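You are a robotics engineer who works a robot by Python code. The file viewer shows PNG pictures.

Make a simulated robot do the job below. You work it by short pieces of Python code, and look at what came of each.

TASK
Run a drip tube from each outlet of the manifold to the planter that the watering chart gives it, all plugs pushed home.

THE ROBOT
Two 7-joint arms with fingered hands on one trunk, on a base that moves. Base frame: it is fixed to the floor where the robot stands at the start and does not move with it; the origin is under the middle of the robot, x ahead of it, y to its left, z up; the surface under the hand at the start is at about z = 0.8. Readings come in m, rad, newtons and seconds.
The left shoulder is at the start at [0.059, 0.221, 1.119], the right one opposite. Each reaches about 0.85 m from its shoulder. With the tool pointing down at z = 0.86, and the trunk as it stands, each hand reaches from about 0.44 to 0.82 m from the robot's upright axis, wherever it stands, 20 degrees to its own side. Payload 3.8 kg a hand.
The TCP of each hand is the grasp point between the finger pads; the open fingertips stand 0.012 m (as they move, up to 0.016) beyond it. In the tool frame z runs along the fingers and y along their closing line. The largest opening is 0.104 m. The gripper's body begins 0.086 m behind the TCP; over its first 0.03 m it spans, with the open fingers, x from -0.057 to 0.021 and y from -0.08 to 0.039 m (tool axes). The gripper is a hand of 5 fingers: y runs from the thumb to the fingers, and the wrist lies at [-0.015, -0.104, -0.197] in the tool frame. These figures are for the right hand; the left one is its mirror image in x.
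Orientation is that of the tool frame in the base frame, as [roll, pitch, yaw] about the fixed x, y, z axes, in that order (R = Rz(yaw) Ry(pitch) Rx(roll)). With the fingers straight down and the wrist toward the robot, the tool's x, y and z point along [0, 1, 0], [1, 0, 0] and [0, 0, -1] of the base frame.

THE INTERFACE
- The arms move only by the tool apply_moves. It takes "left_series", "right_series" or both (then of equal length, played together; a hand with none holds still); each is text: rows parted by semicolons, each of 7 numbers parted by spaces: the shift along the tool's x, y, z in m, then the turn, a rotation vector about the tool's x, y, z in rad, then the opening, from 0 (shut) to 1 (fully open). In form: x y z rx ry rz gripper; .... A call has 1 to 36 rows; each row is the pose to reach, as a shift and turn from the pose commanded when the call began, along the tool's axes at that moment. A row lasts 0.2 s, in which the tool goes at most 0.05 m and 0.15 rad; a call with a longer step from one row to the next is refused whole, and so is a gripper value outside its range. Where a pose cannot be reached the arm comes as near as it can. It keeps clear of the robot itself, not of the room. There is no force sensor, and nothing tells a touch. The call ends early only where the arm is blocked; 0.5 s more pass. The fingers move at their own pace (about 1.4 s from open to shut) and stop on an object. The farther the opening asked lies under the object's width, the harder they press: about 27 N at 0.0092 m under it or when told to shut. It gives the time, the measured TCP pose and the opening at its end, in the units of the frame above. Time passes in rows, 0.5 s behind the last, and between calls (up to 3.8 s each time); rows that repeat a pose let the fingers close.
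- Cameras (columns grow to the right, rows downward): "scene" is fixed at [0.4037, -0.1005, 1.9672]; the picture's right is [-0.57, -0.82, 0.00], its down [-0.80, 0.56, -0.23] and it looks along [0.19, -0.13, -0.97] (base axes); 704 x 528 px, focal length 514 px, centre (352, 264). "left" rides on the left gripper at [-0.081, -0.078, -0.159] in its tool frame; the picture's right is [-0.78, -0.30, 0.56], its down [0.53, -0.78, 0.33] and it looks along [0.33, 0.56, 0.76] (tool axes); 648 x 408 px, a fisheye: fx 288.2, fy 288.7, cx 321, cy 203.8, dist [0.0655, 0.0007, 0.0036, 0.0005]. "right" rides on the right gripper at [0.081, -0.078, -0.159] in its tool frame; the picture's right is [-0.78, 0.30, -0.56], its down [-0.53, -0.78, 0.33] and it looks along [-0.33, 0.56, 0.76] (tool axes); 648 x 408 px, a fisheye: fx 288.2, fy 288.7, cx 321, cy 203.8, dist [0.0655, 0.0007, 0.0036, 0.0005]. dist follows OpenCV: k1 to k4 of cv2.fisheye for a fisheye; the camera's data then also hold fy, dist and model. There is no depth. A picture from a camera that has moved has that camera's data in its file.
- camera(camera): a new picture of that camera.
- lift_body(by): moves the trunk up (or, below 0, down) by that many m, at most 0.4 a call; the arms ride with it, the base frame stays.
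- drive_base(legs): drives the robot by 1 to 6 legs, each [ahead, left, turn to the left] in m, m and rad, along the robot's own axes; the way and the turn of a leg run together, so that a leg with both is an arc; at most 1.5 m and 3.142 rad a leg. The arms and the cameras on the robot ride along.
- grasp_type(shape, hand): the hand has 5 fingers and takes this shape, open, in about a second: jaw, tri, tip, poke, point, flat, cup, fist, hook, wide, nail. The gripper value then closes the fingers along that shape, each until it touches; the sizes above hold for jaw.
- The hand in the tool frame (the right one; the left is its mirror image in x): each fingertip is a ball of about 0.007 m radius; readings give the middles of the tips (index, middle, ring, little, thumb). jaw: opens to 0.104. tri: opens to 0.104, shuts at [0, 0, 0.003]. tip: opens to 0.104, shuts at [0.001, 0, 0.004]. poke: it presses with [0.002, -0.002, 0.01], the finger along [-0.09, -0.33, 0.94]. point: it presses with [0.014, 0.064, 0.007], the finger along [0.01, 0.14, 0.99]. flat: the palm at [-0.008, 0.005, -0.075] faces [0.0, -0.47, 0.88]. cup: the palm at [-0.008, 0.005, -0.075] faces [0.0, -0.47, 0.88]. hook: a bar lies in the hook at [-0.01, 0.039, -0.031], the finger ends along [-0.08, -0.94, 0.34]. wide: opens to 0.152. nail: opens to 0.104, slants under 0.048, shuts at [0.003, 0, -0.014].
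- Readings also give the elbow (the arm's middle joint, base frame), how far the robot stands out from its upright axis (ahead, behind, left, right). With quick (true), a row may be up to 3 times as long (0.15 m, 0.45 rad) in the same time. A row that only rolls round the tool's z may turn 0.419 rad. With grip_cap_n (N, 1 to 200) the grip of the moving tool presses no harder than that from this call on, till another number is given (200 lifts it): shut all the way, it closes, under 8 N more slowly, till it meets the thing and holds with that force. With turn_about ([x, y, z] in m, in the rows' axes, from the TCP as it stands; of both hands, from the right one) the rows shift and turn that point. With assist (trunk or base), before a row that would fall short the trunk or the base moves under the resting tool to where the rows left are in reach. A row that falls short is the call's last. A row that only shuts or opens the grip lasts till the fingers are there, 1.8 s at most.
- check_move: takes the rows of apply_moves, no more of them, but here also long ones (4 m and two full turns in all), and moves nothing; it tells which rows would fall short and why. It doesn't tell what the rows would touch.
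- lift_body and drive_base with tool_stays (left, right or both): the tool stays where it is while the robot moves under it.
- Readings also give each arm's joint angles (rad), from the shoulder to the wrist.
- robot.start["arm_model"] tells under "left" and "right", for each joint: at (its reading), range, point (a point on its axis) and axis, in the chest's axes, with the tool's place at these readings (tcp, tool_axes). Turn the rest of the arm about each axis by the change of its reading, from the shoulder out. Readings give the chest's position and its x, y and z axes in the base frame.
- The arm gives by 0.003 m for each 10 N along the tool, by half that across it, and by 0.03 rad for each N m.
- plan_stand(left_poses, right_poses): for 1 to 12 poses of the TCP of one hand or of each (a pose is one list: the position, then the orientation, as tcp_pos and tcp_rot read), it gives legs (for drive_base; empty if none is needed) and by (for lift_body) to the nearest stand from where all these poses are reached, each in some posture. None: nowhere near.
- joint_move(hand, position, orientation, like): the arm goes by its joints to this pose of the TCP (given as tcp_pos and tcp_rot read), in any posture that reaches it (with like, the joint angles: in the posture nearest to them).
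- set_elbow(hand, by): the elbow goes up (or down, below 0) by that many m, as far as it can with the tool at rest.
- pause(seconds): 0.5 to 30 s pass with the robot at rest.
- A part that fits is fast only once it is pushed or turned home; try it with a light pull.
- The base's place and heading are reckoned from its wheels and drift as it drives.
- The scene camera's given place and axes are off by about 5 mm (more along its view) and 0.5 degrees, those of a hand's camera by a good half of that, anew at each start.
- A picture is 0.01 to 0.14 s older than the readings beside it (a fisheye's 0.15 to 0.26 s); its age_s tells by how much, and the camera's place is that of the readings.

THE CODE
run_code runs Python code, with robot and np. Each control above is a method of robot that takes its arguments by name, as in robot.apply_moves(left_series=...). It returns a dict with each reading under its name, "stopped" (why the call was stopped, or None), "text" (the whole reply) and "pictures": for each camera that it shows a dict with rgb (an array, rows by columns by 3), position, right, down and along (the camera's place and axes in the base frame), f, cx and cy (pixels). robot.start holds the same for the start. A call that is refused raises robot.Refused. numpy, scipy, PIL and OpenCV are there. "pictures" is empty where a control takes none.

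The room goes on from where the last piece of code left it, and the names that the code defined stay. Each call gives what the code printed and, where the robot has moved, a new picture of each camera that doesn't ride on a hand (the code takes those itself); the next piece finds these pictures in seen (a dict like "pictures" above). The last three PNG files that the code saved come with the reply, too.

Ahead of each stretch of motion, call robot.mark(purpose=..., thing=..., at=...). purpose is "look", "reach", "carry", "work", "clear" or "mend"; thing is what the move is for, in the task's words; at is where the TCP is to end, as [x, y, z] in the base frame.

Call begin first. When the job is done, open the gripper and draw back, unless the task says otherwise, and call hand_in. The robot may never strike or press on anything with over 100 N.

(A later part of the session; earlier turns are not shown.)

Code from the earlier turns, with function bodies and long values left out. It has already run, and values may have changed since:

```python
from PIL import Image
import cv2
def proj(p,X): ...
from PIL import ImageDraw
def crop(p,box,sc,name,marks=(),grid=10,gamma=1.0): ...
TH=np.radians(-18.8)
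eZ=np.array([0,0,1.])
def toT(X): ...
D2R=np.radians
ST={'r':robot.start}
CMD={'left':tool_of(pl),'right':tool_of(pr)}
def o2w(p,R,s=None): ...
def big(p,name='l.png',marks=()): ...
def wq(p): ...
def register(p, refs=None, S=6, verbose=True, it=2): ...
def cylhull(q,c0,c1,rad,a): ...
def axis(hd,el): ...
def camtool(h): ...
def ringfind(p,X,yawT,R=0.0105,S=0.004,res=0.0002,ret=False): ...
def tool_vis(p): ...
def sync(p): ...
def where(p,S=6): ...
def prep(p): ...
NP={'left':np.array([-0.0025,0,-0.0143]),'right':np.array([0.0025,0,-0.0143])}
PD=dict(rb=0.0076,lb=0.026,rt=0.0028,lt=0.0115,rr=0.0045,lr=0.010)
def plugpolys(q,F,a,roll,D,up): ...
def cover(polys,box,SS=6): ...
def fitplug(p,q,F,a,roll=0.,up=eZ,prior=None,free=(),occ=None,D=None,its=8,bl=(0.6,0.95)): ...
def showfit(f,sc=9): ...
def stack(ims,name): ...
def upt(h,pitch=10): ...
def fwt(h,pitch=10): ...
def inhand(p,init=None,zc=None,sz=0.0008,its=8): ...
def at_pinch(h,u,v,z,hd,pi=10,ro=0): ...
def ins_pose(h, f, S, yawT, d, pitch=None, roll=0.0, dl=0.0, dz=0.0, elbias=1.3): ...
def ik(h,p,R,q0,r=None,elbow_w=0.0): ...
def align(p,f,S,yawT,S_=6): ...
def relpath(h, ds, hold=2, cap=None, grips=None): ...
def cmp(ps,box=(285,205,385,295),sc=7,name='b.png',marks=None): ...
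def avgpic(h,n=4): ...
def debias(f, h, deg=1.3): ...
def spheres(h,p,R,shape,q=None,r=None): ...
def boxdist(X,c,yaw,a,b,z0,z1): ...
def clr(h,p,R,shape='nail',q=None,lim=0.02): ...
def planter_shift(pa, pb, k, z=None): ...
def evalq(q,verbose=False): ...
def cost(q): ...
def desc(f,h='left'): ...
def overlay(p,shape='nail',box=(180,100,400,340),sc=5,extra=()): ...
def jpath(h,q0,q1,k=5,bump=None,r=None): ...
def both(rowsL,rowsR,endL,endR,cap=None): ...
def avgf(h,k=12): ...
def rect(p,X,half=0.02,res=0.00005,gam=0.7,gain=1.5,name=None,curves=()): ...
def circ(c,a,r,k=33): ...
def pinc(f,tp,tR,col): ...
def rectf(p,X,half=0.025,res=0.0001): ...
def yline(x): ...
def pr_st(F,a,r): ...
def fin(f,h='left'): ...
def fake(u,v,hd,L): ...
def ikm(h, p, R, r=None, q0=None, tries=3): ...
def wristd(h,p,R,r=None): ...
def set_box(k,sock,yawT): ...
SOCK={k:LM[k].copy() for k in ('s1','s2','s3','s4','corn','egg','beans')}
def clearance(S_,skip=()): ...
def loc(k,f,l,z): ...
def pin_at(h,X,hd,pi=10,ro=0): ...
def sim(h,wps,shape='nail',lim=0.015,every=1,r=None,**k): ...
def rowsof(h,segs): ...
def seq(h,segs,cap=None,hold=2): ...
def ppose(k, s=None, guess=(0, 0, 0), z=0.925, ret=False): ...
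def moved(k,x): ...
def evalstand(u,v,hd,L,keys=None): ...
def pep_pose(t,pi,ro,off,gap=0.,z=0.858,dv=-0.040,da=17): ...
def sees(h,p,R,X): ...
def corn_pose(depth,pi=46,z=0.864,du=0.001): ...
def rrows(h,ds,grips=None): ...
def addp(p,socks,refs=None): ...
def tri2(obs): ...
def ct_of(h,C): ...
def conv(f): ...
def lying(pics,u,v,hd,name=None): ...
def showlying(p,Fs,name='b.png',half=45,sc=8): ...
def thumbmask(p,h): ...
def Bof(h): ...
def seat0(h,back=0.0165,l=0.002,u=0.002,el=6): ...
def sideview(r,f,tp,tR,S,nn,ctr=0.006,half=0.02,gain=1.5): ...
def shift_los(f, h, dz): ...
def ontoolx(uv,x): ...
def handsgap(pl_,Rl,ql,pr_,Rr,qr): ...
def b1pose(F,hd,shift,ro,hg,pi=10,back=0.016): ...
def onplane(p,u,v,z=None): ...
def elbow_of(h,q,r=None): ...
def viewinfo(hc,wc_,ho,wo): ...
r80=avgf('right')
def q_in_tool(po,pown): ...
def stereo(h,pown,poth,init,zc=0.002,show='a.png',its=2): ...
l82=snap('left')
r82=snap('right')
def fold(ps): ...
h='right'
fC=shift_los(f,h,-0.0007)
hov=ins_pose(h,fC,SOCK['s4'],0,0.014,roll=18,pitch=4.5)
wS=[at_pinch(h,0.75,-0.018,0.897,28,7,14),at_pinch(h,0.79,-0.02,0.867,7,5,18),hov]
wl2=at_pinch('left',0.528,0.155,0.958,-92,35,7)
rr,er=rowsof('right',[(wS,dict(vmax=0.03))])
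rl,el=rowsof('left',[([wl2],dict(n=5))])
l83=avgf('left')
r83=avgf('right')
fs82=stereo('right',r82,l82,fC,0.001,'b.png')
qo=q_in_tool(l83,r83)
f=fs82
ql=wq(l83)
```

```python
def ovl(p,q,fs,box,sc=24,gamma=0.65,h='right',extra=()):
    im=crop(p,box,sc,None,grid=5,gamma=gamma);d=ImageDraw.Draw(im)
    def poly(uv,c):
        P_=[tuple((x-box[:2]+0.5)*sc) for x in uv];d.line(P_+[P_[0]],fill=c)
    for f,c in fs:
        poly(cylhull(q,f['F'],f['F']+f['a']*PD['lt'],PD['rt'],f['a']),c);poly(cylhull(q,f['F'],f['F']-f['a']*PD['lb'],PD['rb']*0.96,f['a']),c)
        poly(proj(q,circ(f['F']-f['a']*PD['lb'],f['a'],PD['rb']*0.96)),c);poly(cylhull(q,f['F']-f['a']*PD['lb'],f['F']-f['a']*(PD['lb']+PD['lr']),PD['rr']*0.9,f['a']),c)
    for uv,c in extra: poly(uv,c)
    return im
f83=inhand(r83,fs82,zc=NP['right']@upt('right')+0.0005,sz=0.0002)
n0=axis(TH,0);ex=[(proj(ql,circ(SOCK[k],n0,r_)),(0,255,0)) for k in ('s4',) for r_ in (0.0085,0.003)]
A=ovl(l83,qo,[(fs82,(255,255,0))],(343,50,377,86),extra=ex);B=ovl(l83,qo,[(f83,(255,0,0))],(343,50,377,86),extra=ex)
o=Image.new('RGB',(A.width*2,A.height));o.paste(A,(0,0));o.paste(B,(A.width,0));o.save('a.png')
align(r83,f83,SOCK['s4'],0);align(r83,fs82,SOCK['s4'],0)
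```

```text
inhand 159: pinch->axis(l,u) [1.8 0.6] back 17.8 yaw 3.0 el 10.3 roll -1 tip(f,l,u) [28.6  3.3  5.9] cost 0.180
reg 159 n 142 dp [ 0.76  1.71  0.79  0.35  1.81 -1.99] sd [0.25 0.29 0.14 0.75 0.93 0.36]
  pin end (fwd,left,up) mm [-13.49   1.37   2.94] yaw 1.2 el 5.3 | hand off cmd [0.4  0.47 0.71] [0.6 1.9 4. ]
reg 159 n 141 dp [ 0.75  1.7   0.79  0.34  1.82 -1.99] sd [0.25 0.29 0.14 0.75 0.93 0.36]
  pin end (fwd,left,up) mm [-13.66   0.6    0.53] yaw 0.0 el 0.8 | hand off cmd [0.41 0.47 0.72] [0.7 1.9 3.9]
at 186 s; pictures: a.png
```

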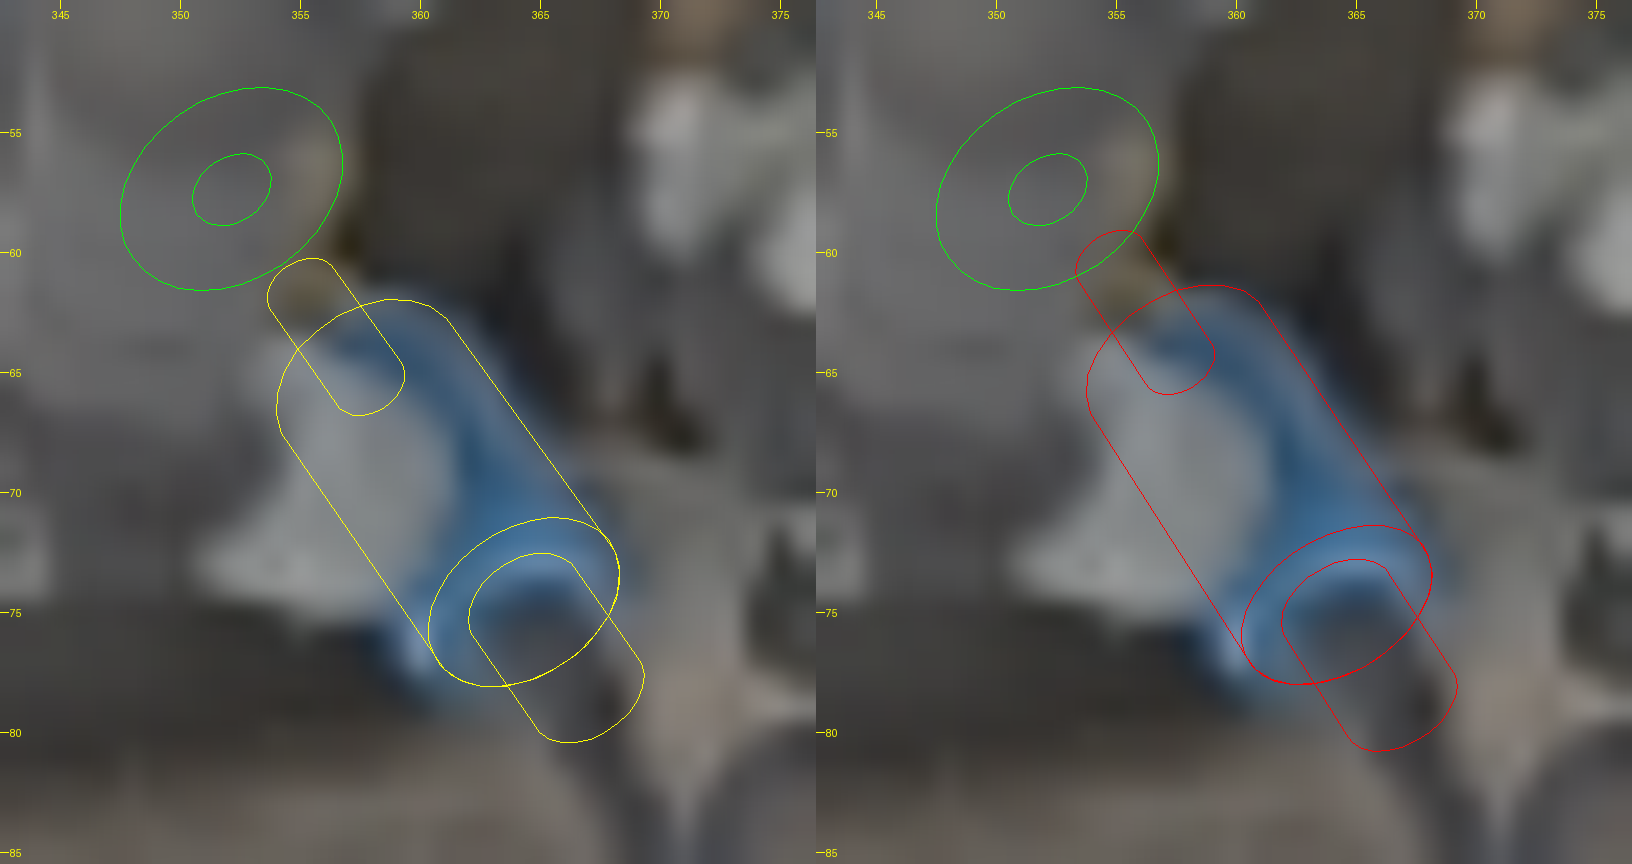

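```python
def bluefit(p,q,F,a,occ=None,name=None,sig=1.1,freeang=False):
    hull=lambda F,a:(cylhull(q,F,F-a*PD['lb'],PD['rb']*0.96,a),cylhull(q,F-a*PD['lb'],F-a*(PD['lb']+PD['lr']),PD['rr']*0.9,a),cylhull(q,F,F+a*PD['lt'],PD['rt'],a))
    H0=hull(F,a);x0,y0=np.floor(np.vstack(H0).min(0)-6).astype(int);x1,y1=np.ceil(np.vstack(H0).max(0)+7).astype(int);SS=8
    im=p['rgb'][y0:y1,x0:x1].astype(np.float32);Bm=(im[...,2]-im[...,0]);yy,xx=np.mgrid[y0:y1,x0:x1]
    def fill(lab,uv,v): cv2.fillConvexPoly(lab,np.round((((uv-[x0,y0])+0.5)*SS-0.5)*16).astype(np.int32),v,cv2.LINE_8,4)
    C=q['position'];d=F-C;d/=np.linalg.norm(d);e1=np.cross(d,q['down']);e1/=np.linalg.norm(e1);e1*=np.sign(e1@q['right']);e2=np.cross(d,e1)
    def model(x):
        Fn=F+x[0]*e1*1e-3+x[1]*e2*1e-3;H=hull(Fn,a);lab=np.zeros(((y1-y0)*SS,(x1-x0)*SS),np.uint8);fill(lab,H[0],1);fill(lab,H[1],0)
        if occ is not None: cv2.fillPoly(lab,[np.round((((np.array(occ)-[x0,y0])+0.5)*SS-0.5)*16).astype(np.int32)],0,cv2.LINE_8,4)
        m=lab.reshape(y1-y0,SS,x1-x0,SS).mean((1,3)).astype(np.float32);f0,f1=proj(q,Fn),proj(q,Fn-a*PD['lb']);dd=f1-f0
        tt=(((xx-f0[0])*dd[0]+(yy-f0[1])*dd[1])/(dd@dd)-0.5).astype(np.float32)
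        A_=np.stack([cv2.GaussianBlur(m*w,(0,0),sig).ravel() for w in (1,tt)]+[np.ones(m.size),(xx-xx.mean()).ravel(),(yy-yy.mean()).ravel()],1)
        k=np.linalg.lstsq(A_,Bm.ravel(),rcond=None)[0];return (A_@k).reshape(m.shape),H
    best=min(((np.abs(model((i,j))[0]-Bm).mean(),i,j) for i in np.arange(-3,3.1,0.5) for j in np.arange(-3,3.1,0.5)))
    best=min(((np.abs(model((i,j))[0]-Bm).mean(),i,j) for i in best[1]+np.arange(-.4,.41,0.1) for j in best[2]+np.arange(-.4,.41,0.1)))
    M,H=model(best[1:]);print('  shift right, down (mm)',np.round(best[1:],2),'res',round(best[0],2))
    if name: Image.fromarray(np.clip(np.hstack([Bm,M,(Bm-M)+60])*2+30,0,255).astype(np.uint8)).resize((Bm.shape[1]*3*14,Bm.shape[0]*14),Image.NEAREST).save(name)
    return best[1]*e1*1e-3+best[2]*e2*1e-3
occ=[(340,45),(354.6,45),(353.6,63),(356,63.8),(359.3,66),(361.4,69),(360.8,72),(358.8,75),(351,75),(340,75)]
tp,tR=tool_vis(r83)
for f in (fs82,f83):
    dl=bluefit(l83,ql,tp+tR@f['F'],tR@f['a'],occ,'a.png');print(np.round(toT(dl)*1000,2))
print('egg',toT(SOCK['egg']));dl=bluefit(l83,ql,SOCK['egg'],axis(TH,0),None,'b.png');print(np.round(toT(dl)*1000,2))
o=ringfind(l83,SOCK['egg'],0);print(o and (o[1],np.round(toT(o[2]-SOCK['egg'])*1000,2)))
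ovl(l83,ql,[(dict(F=SOCK['egg'],a=axis(TH,0)),(255,255,0))],(488,112,524,148),extra=[(proj(ql,circ(SOCK['egg'],n0,0.0085)),(0,255,0))]).save('c.png')
```

```text
shift right, down (mm) [0.2 1.4] res 4.13
[-0.87 -0.03 -1.12]
  shift right, down (mm) [0.1 1.5] res 4.03
[-0.88  0.07 -1.21]
egg [ 0.6487 -0.1765  0.8644]
  shift right, down (mm) [0.2 0.9] res 7.55
[-0.79 -0.05 -0.46]
(0.2827381491661072, array([0.  , 0.29, 1.51]))
at 186 s; pictures: a.png, b.png, c.png
```

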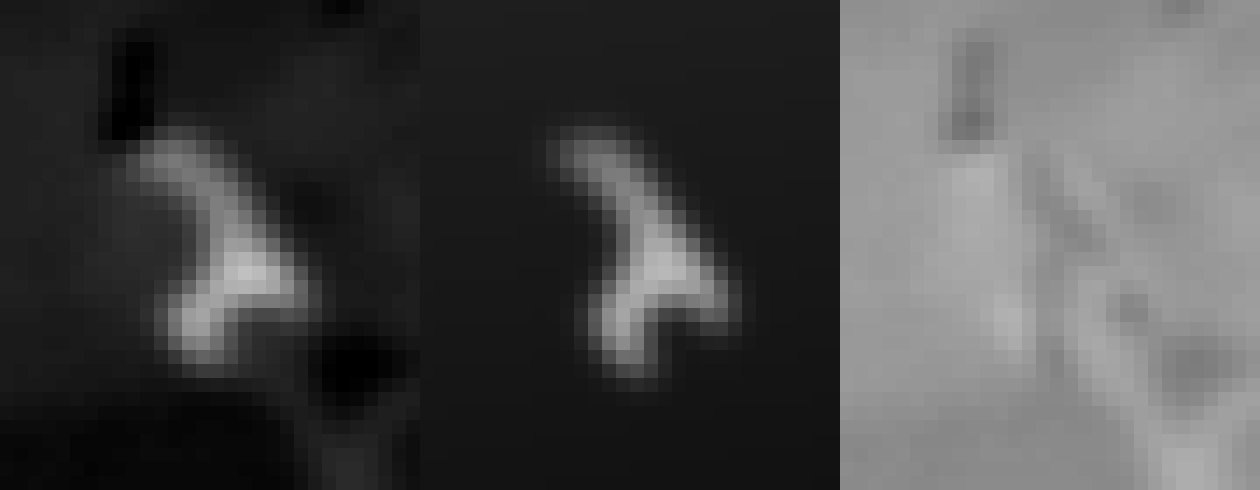

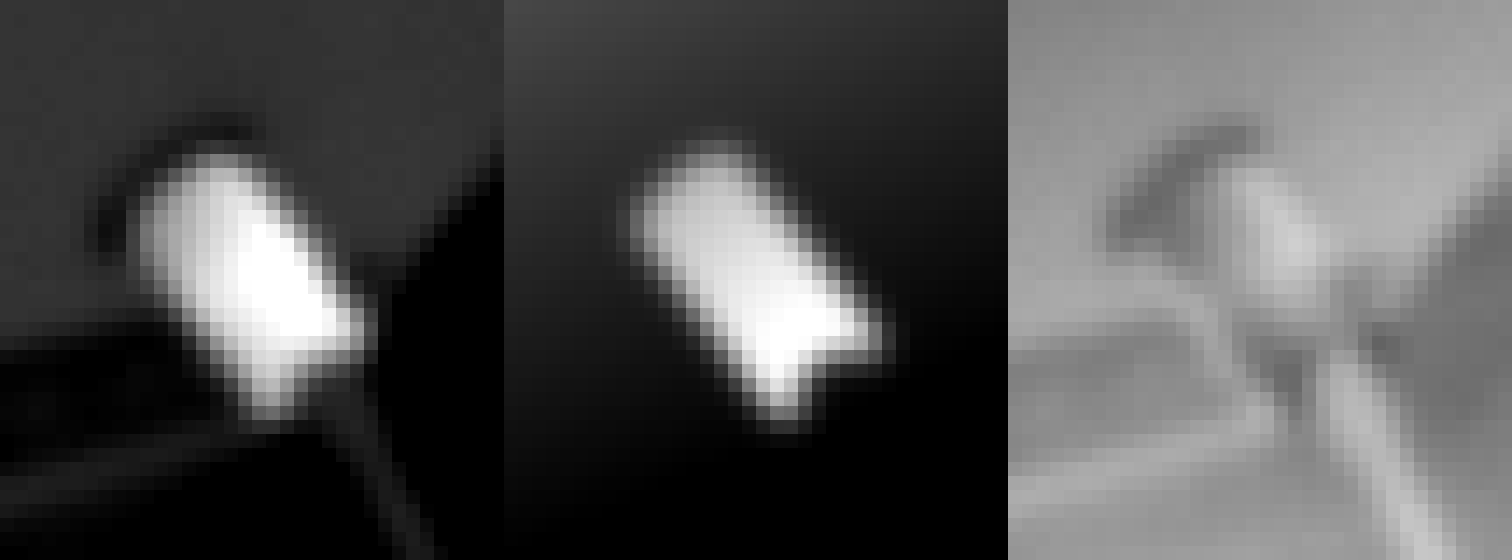

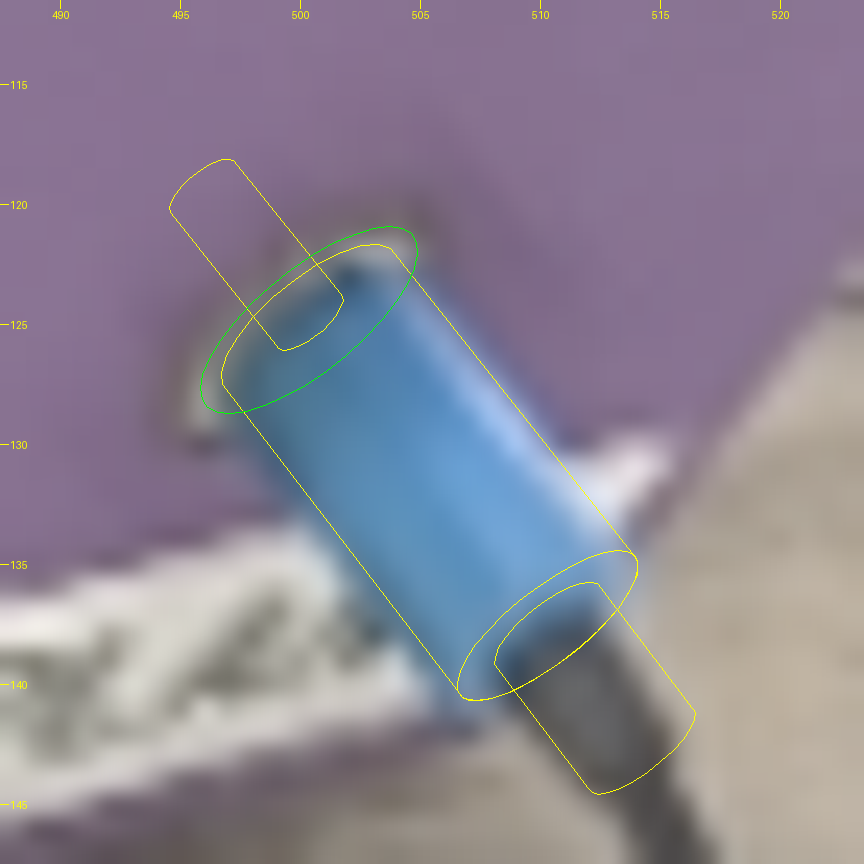

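```python
sync(r83);h='right';n0=axis(TH,0);l0=np.cross(eZ,n0)
cor=-0.00125*l0-0.0016*eZ
ds=[cor+n0*0.005,cor+n0*0.010,cor+n0*0.0135,cor+n0*0.0165+eZ*0.0002,cor+n0*0.0195+eZ*0.0005]
robot.mark(purpose='work',thing='push the plug into outlet 4',at=[float(x) for x in o2w(*CMD[h])[0]+ds[-1]])
r84=relpath(h,ds,hold=2);r84=avgf('right',6);l84=avgf('left',6);r84['read']=ST['r']
align(r84,f83,SOCK['s4'],0);cmp([r83,r84],box=(265,205,365,295),sc=7,name='a.png');cmp([l83,l84],box=(335,40,385,90),sc=14,name='b.png')
```

```text
pic 160 rows 7 t 187.0 stopped None gap 0.0067 tips [0.0038, 0.0101, -0.0136] [0.0015, -0.0116, -0.016] []
  q [1.215, 0.201, -0.778, 0.731, 0.443, -1.735, 2.096] elbowT [ 0.5108 -0.1245  1.0603]
reg 161 n 127 dp [ 0.94  1.26 -0.65 -0.15  1.55 -0.95] sd [0.27 0.33 0.17 0.9  1.01 0.41]
  pin end (fwd,left,up) mm [ 4.4  -0.4   1.23] yaw 1.2 el 5.1 | hand off cmd [-1.67 -0.51 -0.5 ] [-0.3  3.5 -0.3]
at 187 s; pictures: scene, a.png, b.png
```

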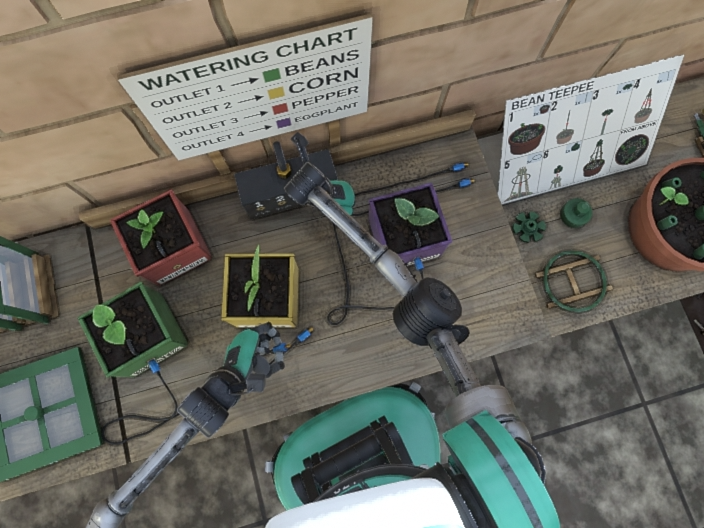

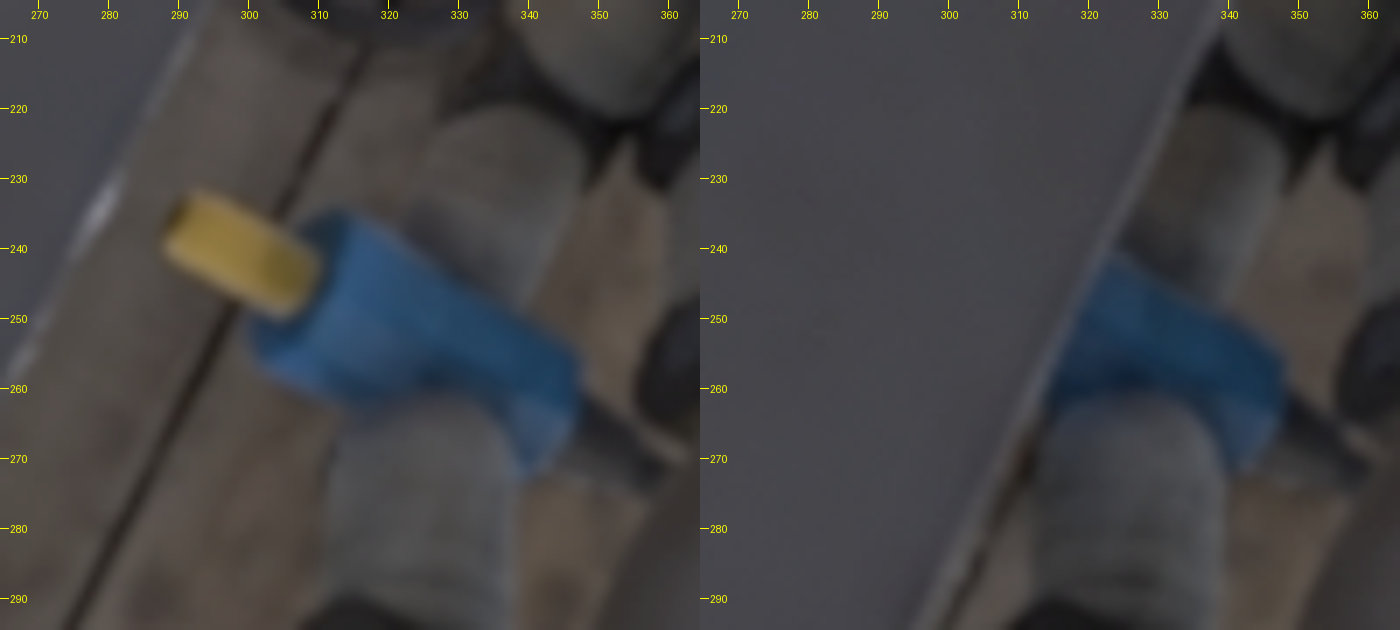

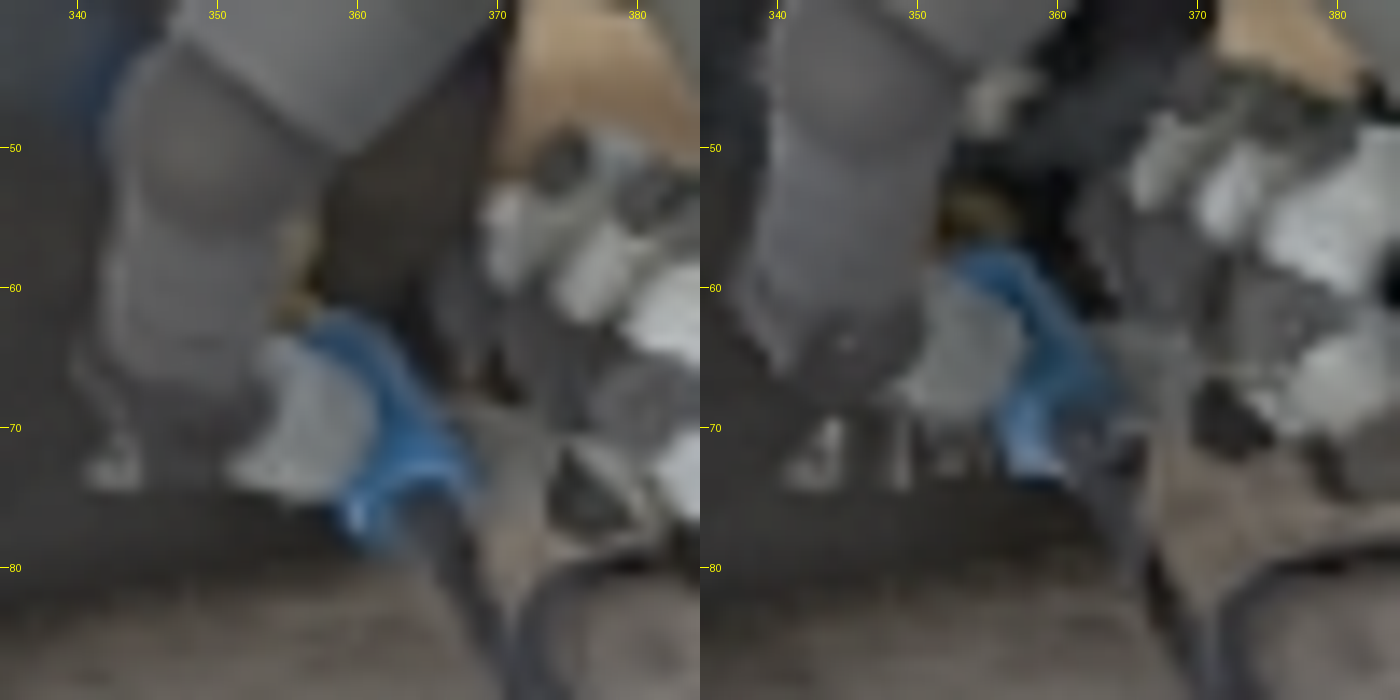

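```python
ds=[n0*0.003+eZ*0.0007,n0*0.006+eZ*0.0014,n0*0.0085+eZ*0.0018,n0*0.010+eZ*0.0019]
robot.mark(purpose='work',thing='push the plug home in outlet 4',at=[float(x) for x in o2w(*CMD[h])[0]+ds[-1]])
r85=relpath(h,ds,hold=2);r85=avgf('right',6);l85=avgf('left',6);r85['read']=ST['r']
align(r85,f83,SOCK['s4'],0);cmp([r84,r85],box=(265,205,365,295),sc=7,name='a.png');cmp([l84,l85],box=(335,40,385,90),sc=14,name='b.png')
```

```text
pic 163 rows 6 t 188.3 stopped None gap 0.0068 tips [0.0038, 0.0101, -0.0136] [0.0012, -0.0119, -0.0163] []
  q [1.251, 0.169, -0.782, 0.644, 0.435, -1.703, 2.082] elbowT [ 0.5156 -0.1164  1.0719]
reg 164 n 139 dp [-0.36  1.4  -0.78  0.39 -0.02 -1.43] sd [0.25 0.3  0.16 0.83 0.94 0.38]
  pin end (fwd,left,up) mm [10.44 -0.77  3.29] yaw 0.8 el 5.3 | hand off cmd [-5.55 -0.73 -0.47] [-4.1 -0.2 -7.5]
at 188 s; pictures: scene, a.png, b.png
```

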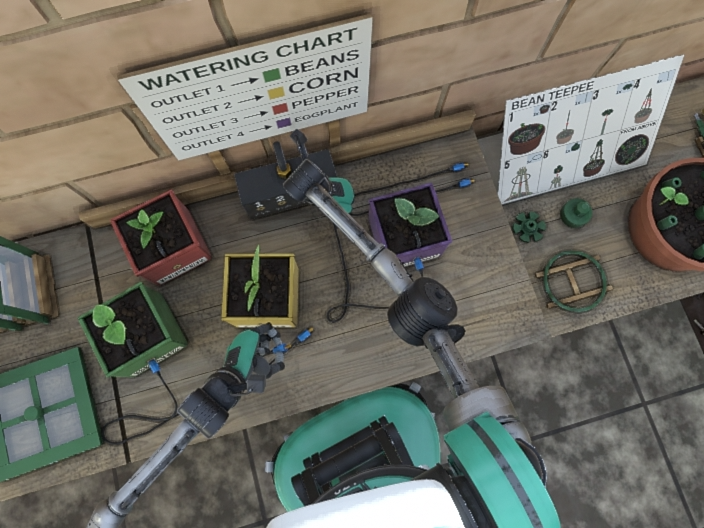

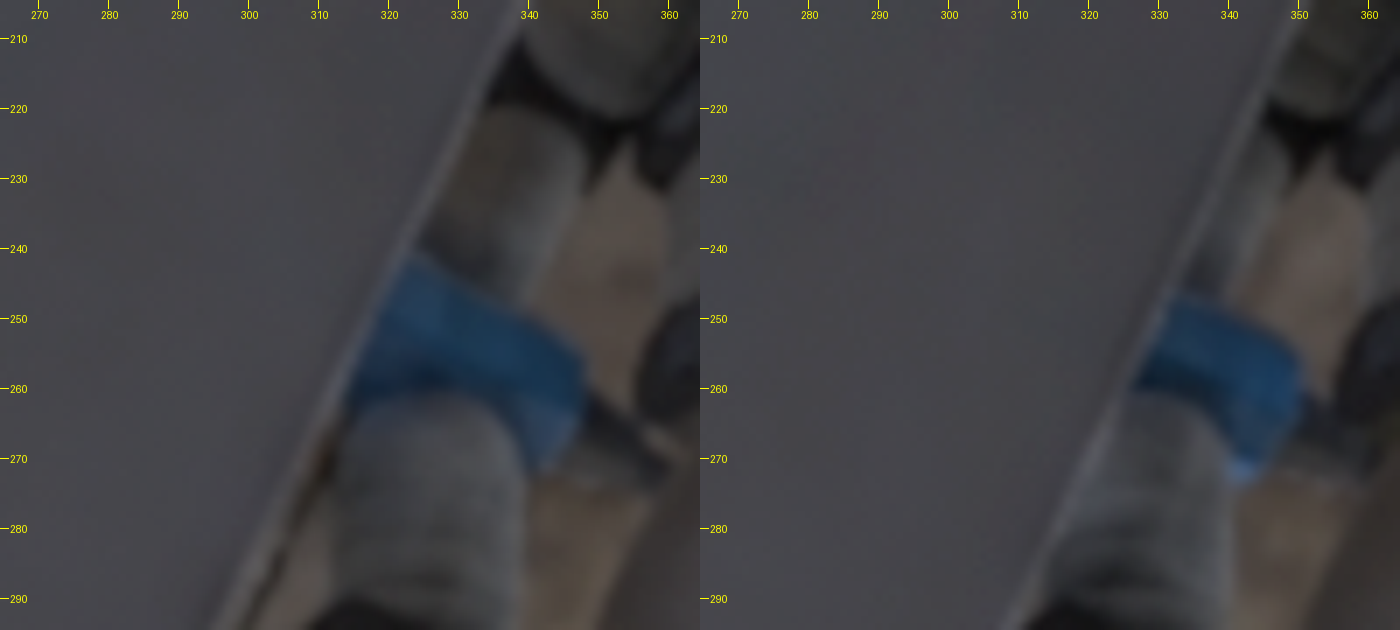

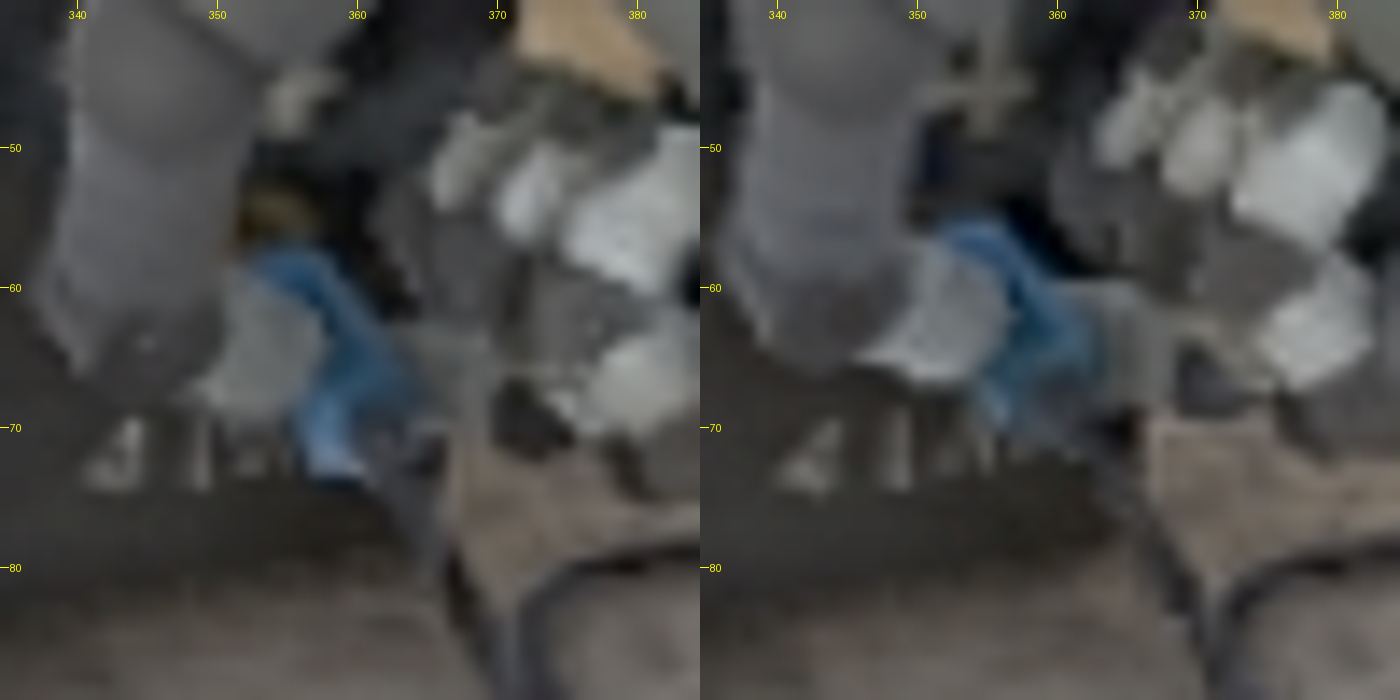

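```python
def ovl2(p,q,F,a,box,sc=12,c=(255,255,0),roll=0,up=eZ,gamma=0.55):
    im=crop(p,box,sc,None,grid=10,gamma=gamma);d=ImageDraw.Draw(im)
    for k,uv in plugpolys(q,F,a,roll,PD,up):
        if k[0]=='b': P_=[tuple((x-box[:2]+0.5)*sc) for x in uv];d.line(P_+[P_[0]],fill=c)
    return im
def hcat(ims,name):
    o=Image.new('RGB',(sum(i.width for i in ims),max(i.height for i in ims)));x=0
    for i in ims: o.paste(i,(x,0));x+=i.width
    o.save(name)
box=(295,225,365,290)
hcat([ovl2(r83,camtool('right'),f83['F'],f83['a'],box,up=upt('right')),ovl2(r85,wq(r85),SOCK['s4'],n0,box,roll=D2R(18))],'a.png')
register(l85);ql=wq(l85)
ovl(l85,ql,[(dict(F=SOCK['s4'],a=n0),(255,255,0))],(340,44,374,80),extra=[(proj(ql,circ(SOCK['s4'],n0,0.0085)),(0,255,0))]).save('b.png')
tp,tR=tool_vis(r85);print(clr('right',tp,tR,'nail0',None,0.02),toT(wq(r85)['position']));big(r85,'r.png')
```

```text
reg 165 n 1241 dp [ 0.47 -0.53 -0.21 -1.88  1.1   0.66] sd [0.07 0.11 0.07 0.25 0.17 0.11]
{'manifold': (5.8, 5), 'wall': (7.7, 20)} [0.9075 0.0022 1.0153]
at 188 s; pictures: a.png, b.png, r.png
```

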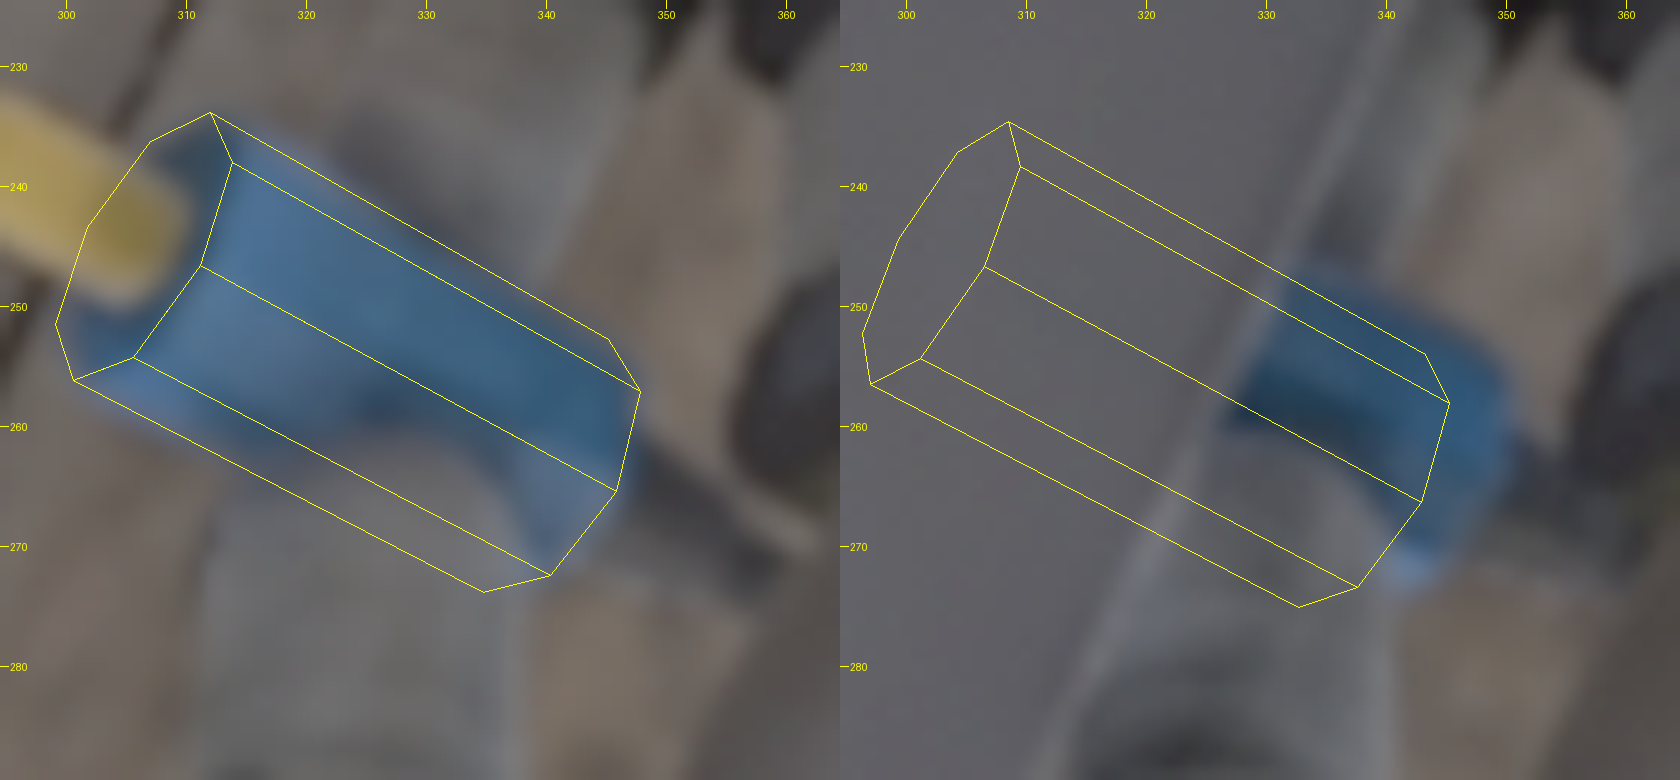

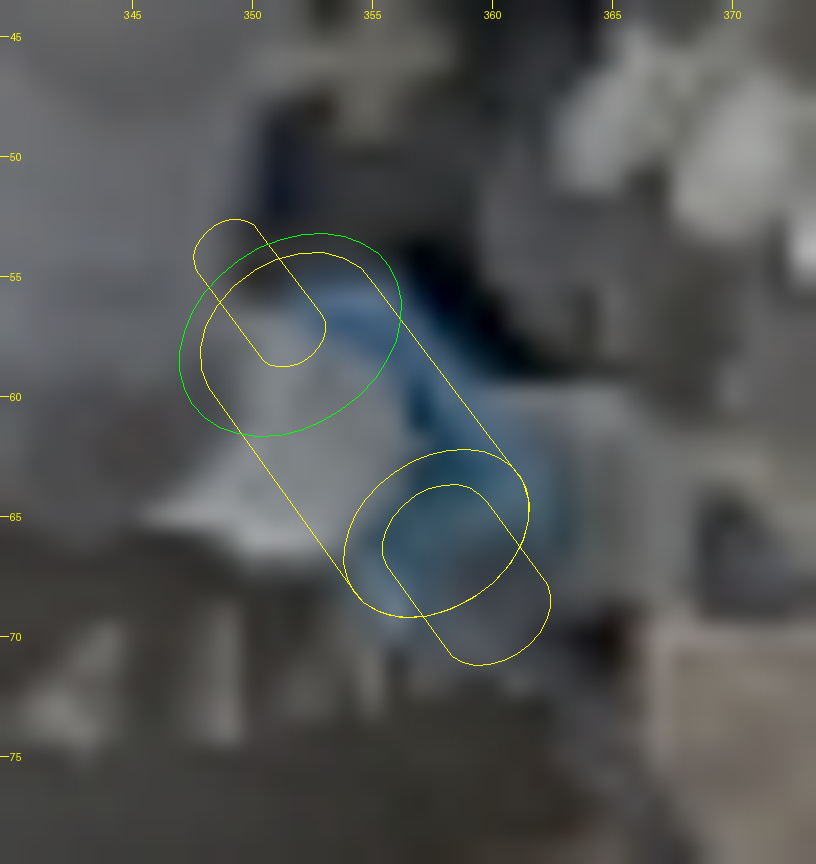

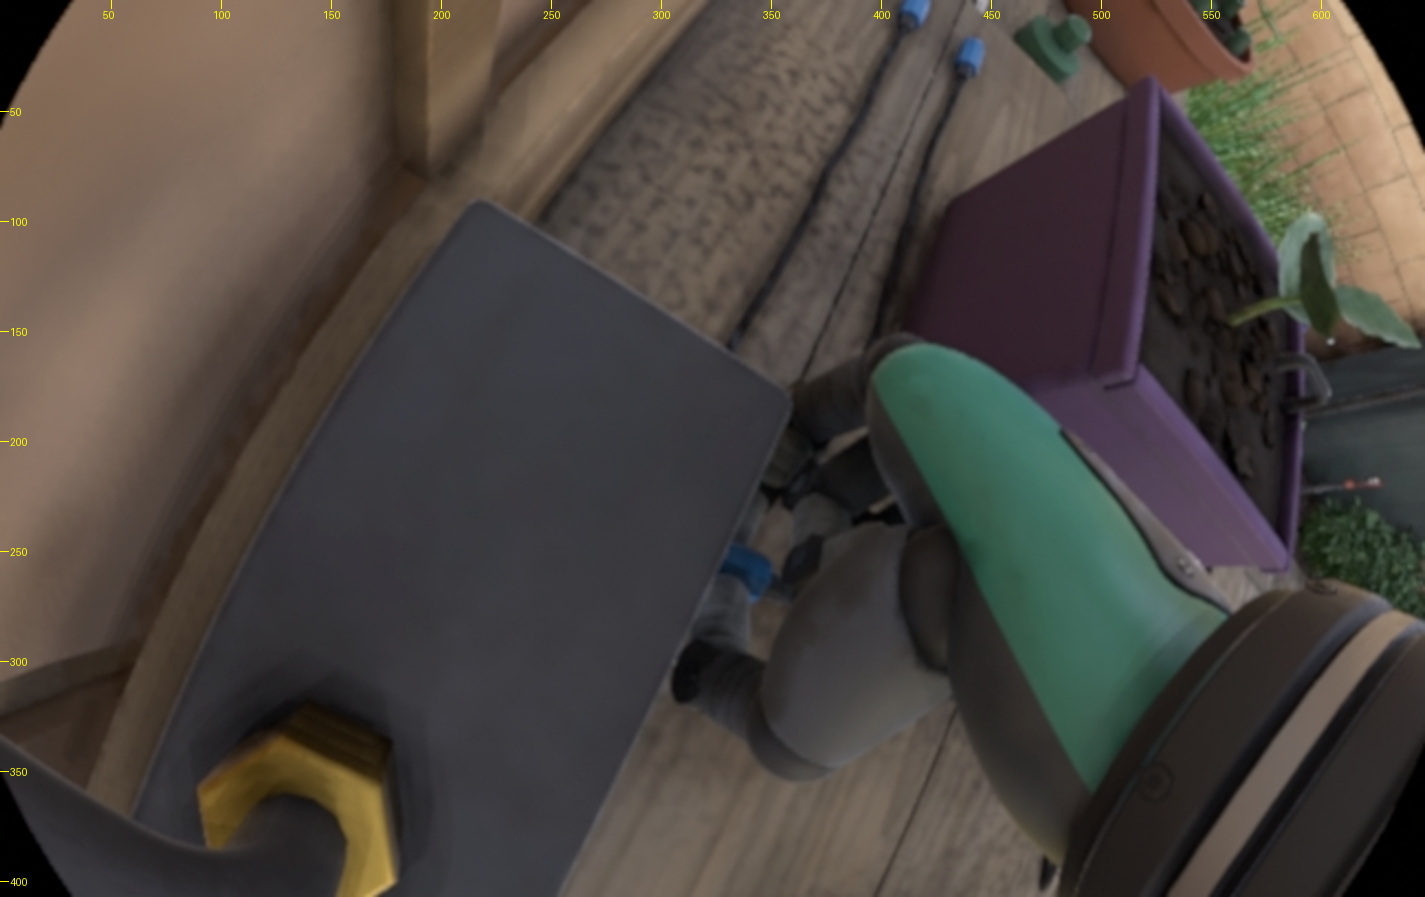

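```python
ds=[n0*0.001+l0*0.001-eZ*0.0003,n0*0.0025+l0*0.0012-eZ*0.0004]
robot.mark(purpose='work',thing='push the plug home in outlet 4',at=[float(x) for x in o2w(*CMD[h])[0]+ds[-1]])
r86=relpath(h,ds,hold=2);r86=avgf('right',6);l86=avgf('left',6);r86['read']=ST['r']
align(r86,f83,SOCK['s4'],0)
hcat([ovl2(r85,wq(r85),SOCK['s4'],n0,box,roll=D2R(18)),ovl2(r86,wq(r86),SOCK['s4'],n0,box,roll=D2R(18))],'a.png');cmp([l85,l86],box=(335,40,385,90),sc=14,name='b.png')
```

```text
pic 166 rows 4 t 189.3 stopped None gap 0.0069 tips [0.0038, 0.0101, -0.0136] [0.0018, -0.012, -0.0159] []
  q [1.269, 0.152, -0.784, 0.599, 0.433, -1.681, 2.072] elbowT [ 0.5206 -0.1068  1.075 ]
reg 167 n 133 dp [-0.08  0.85 -0.1  -1.59  0.51 -0.46] sd [0.26 0.33 0.16 0.87 0.95 0.41]
  pin end (fwd,left,up) mm [14.07  0.24  3.02] yaw 0.8 el 5.4 | hand off cmd [-4.37 -0.92 -0.42] [-3.8 -2.9 -7.3]
at 189 s; pictures: scene, a.png, b.png
```

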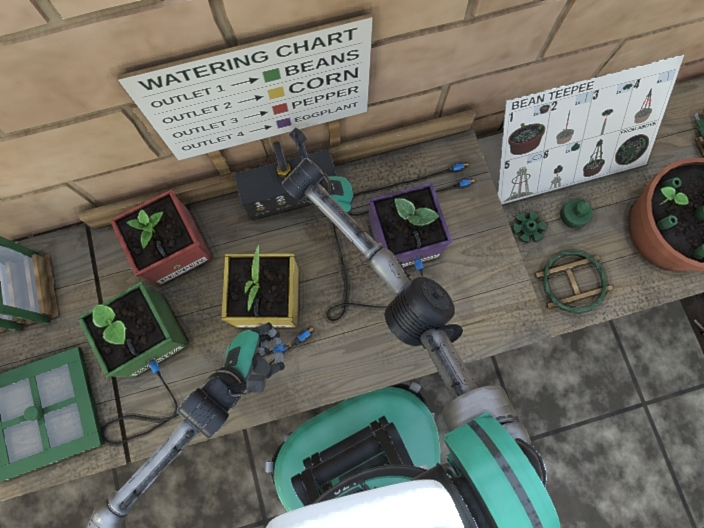

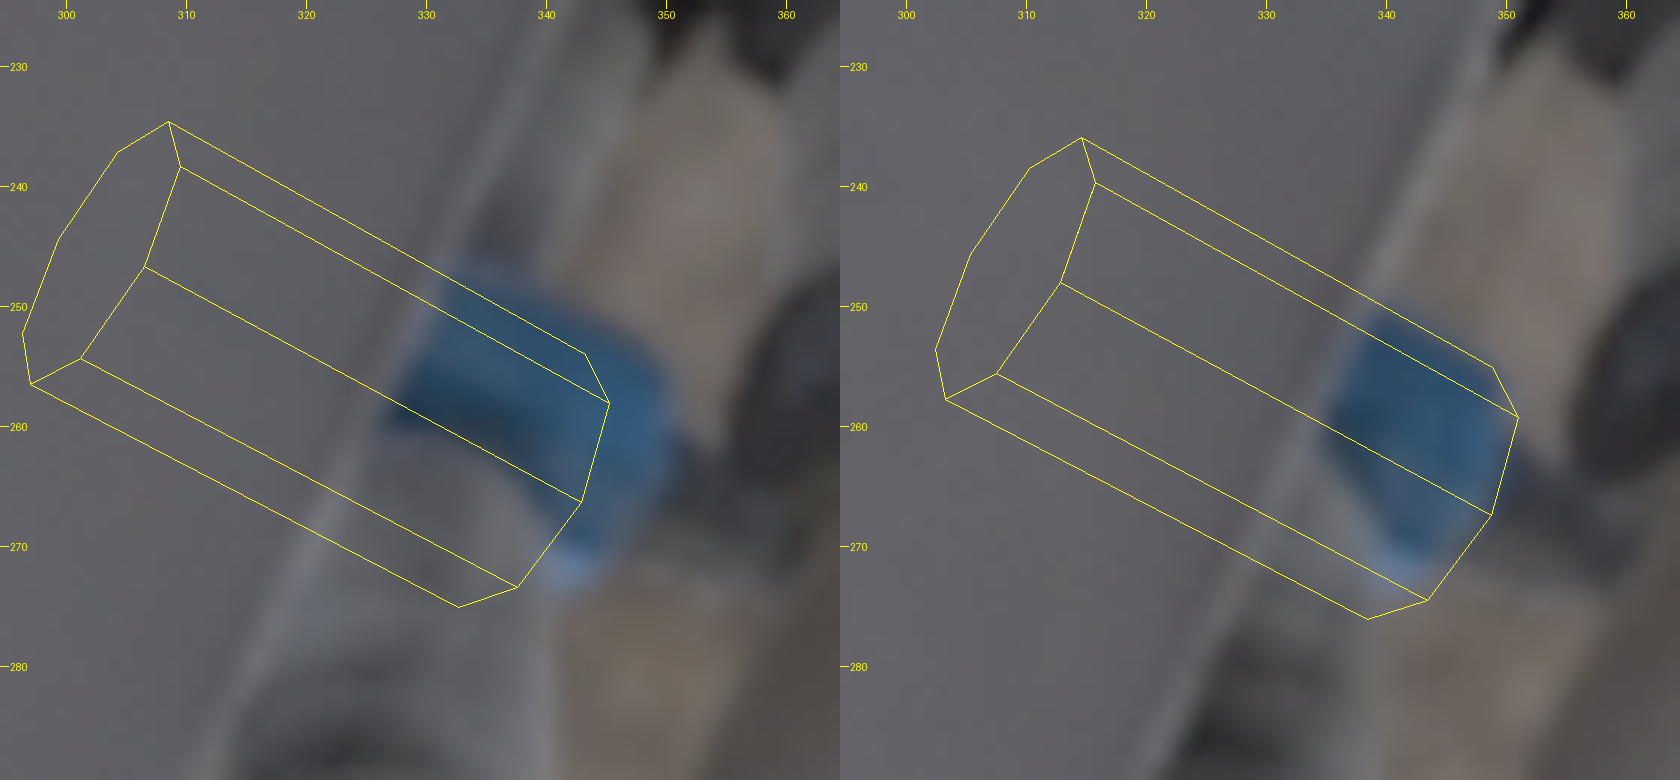

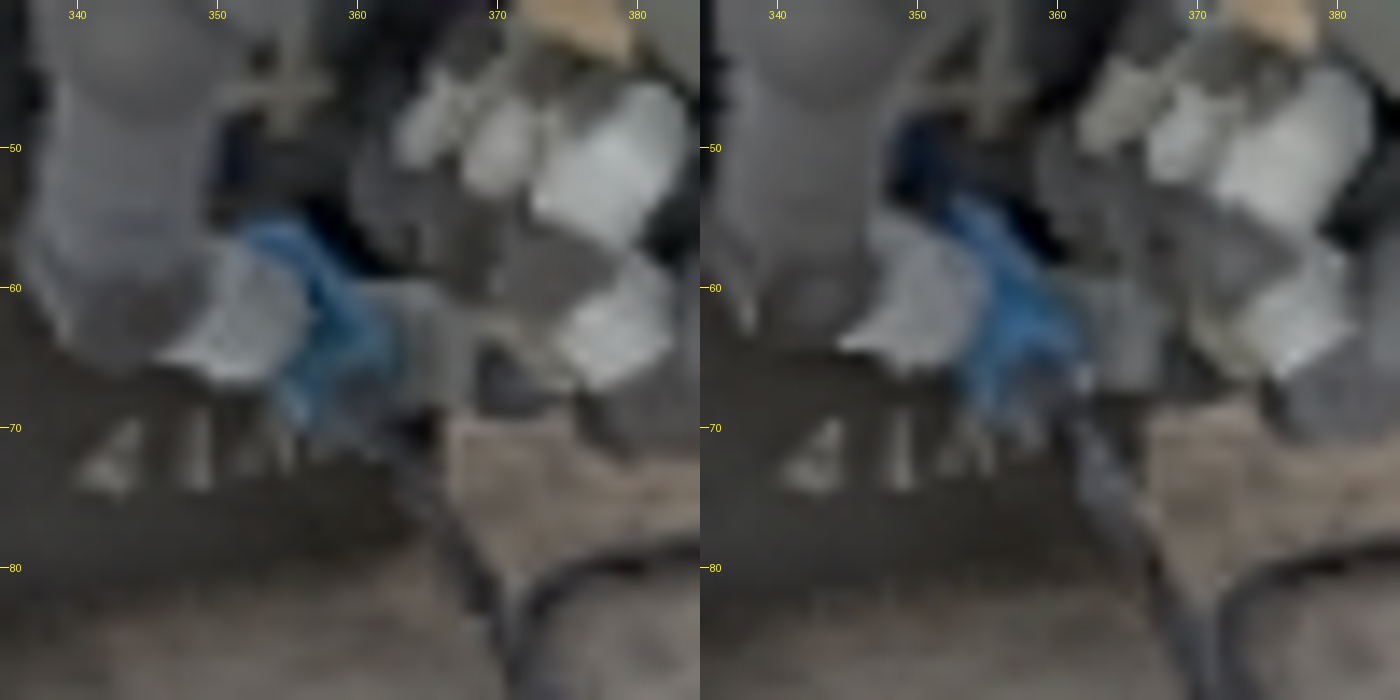

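```python
ds=[-n0*0.0045,-n0*0.0085]
robot.mark(purpose='work',thing='light pull on the plug in outlet 4',at=[float(x) for x in o2w(*CMD[h])[0]+ds[-1]])
r87=relpath(h,ds,hold=2);r87=avgf('right',6);r87['read']=ST['r']
align(r87,f83,SOCK['s4'],0)
hcat([ovl2(r86,wq(r86),SOCK['s4'],n0,box,roll=D2R(18)),ovl2(r87,wq(r87),SOCK['s4'],n0,box,roll=D2R(18))],'a.png')
```

```text
pic 169 rows 4 t 190.4 stopped None gap 0.0068 tips [0.0038, 0.0101, -0.0136] [0.0042, -0.0125, -0.0161] []
  q [1.237, 0.182, -0.778, 0.688, 0.433, -1.717, 2.089] elbowT [ 0.5154 -0.1201  1.067 ]
reg 170 n 126 dp [-0.1   1.68  1.28 -0.5  -1.48  0.45] sd [0.26 0.33 0.17 0.9  0.97 0.41]
  pin end (fwd,left,up) mm [11.65  0.8   3.71] yaw 1.1 el 5.6 | hand off cmd [ 1.74 -0.47  0.19] [-2.6 -5.7 -2.9]
at 190 s; pictures: scene, a.png
```

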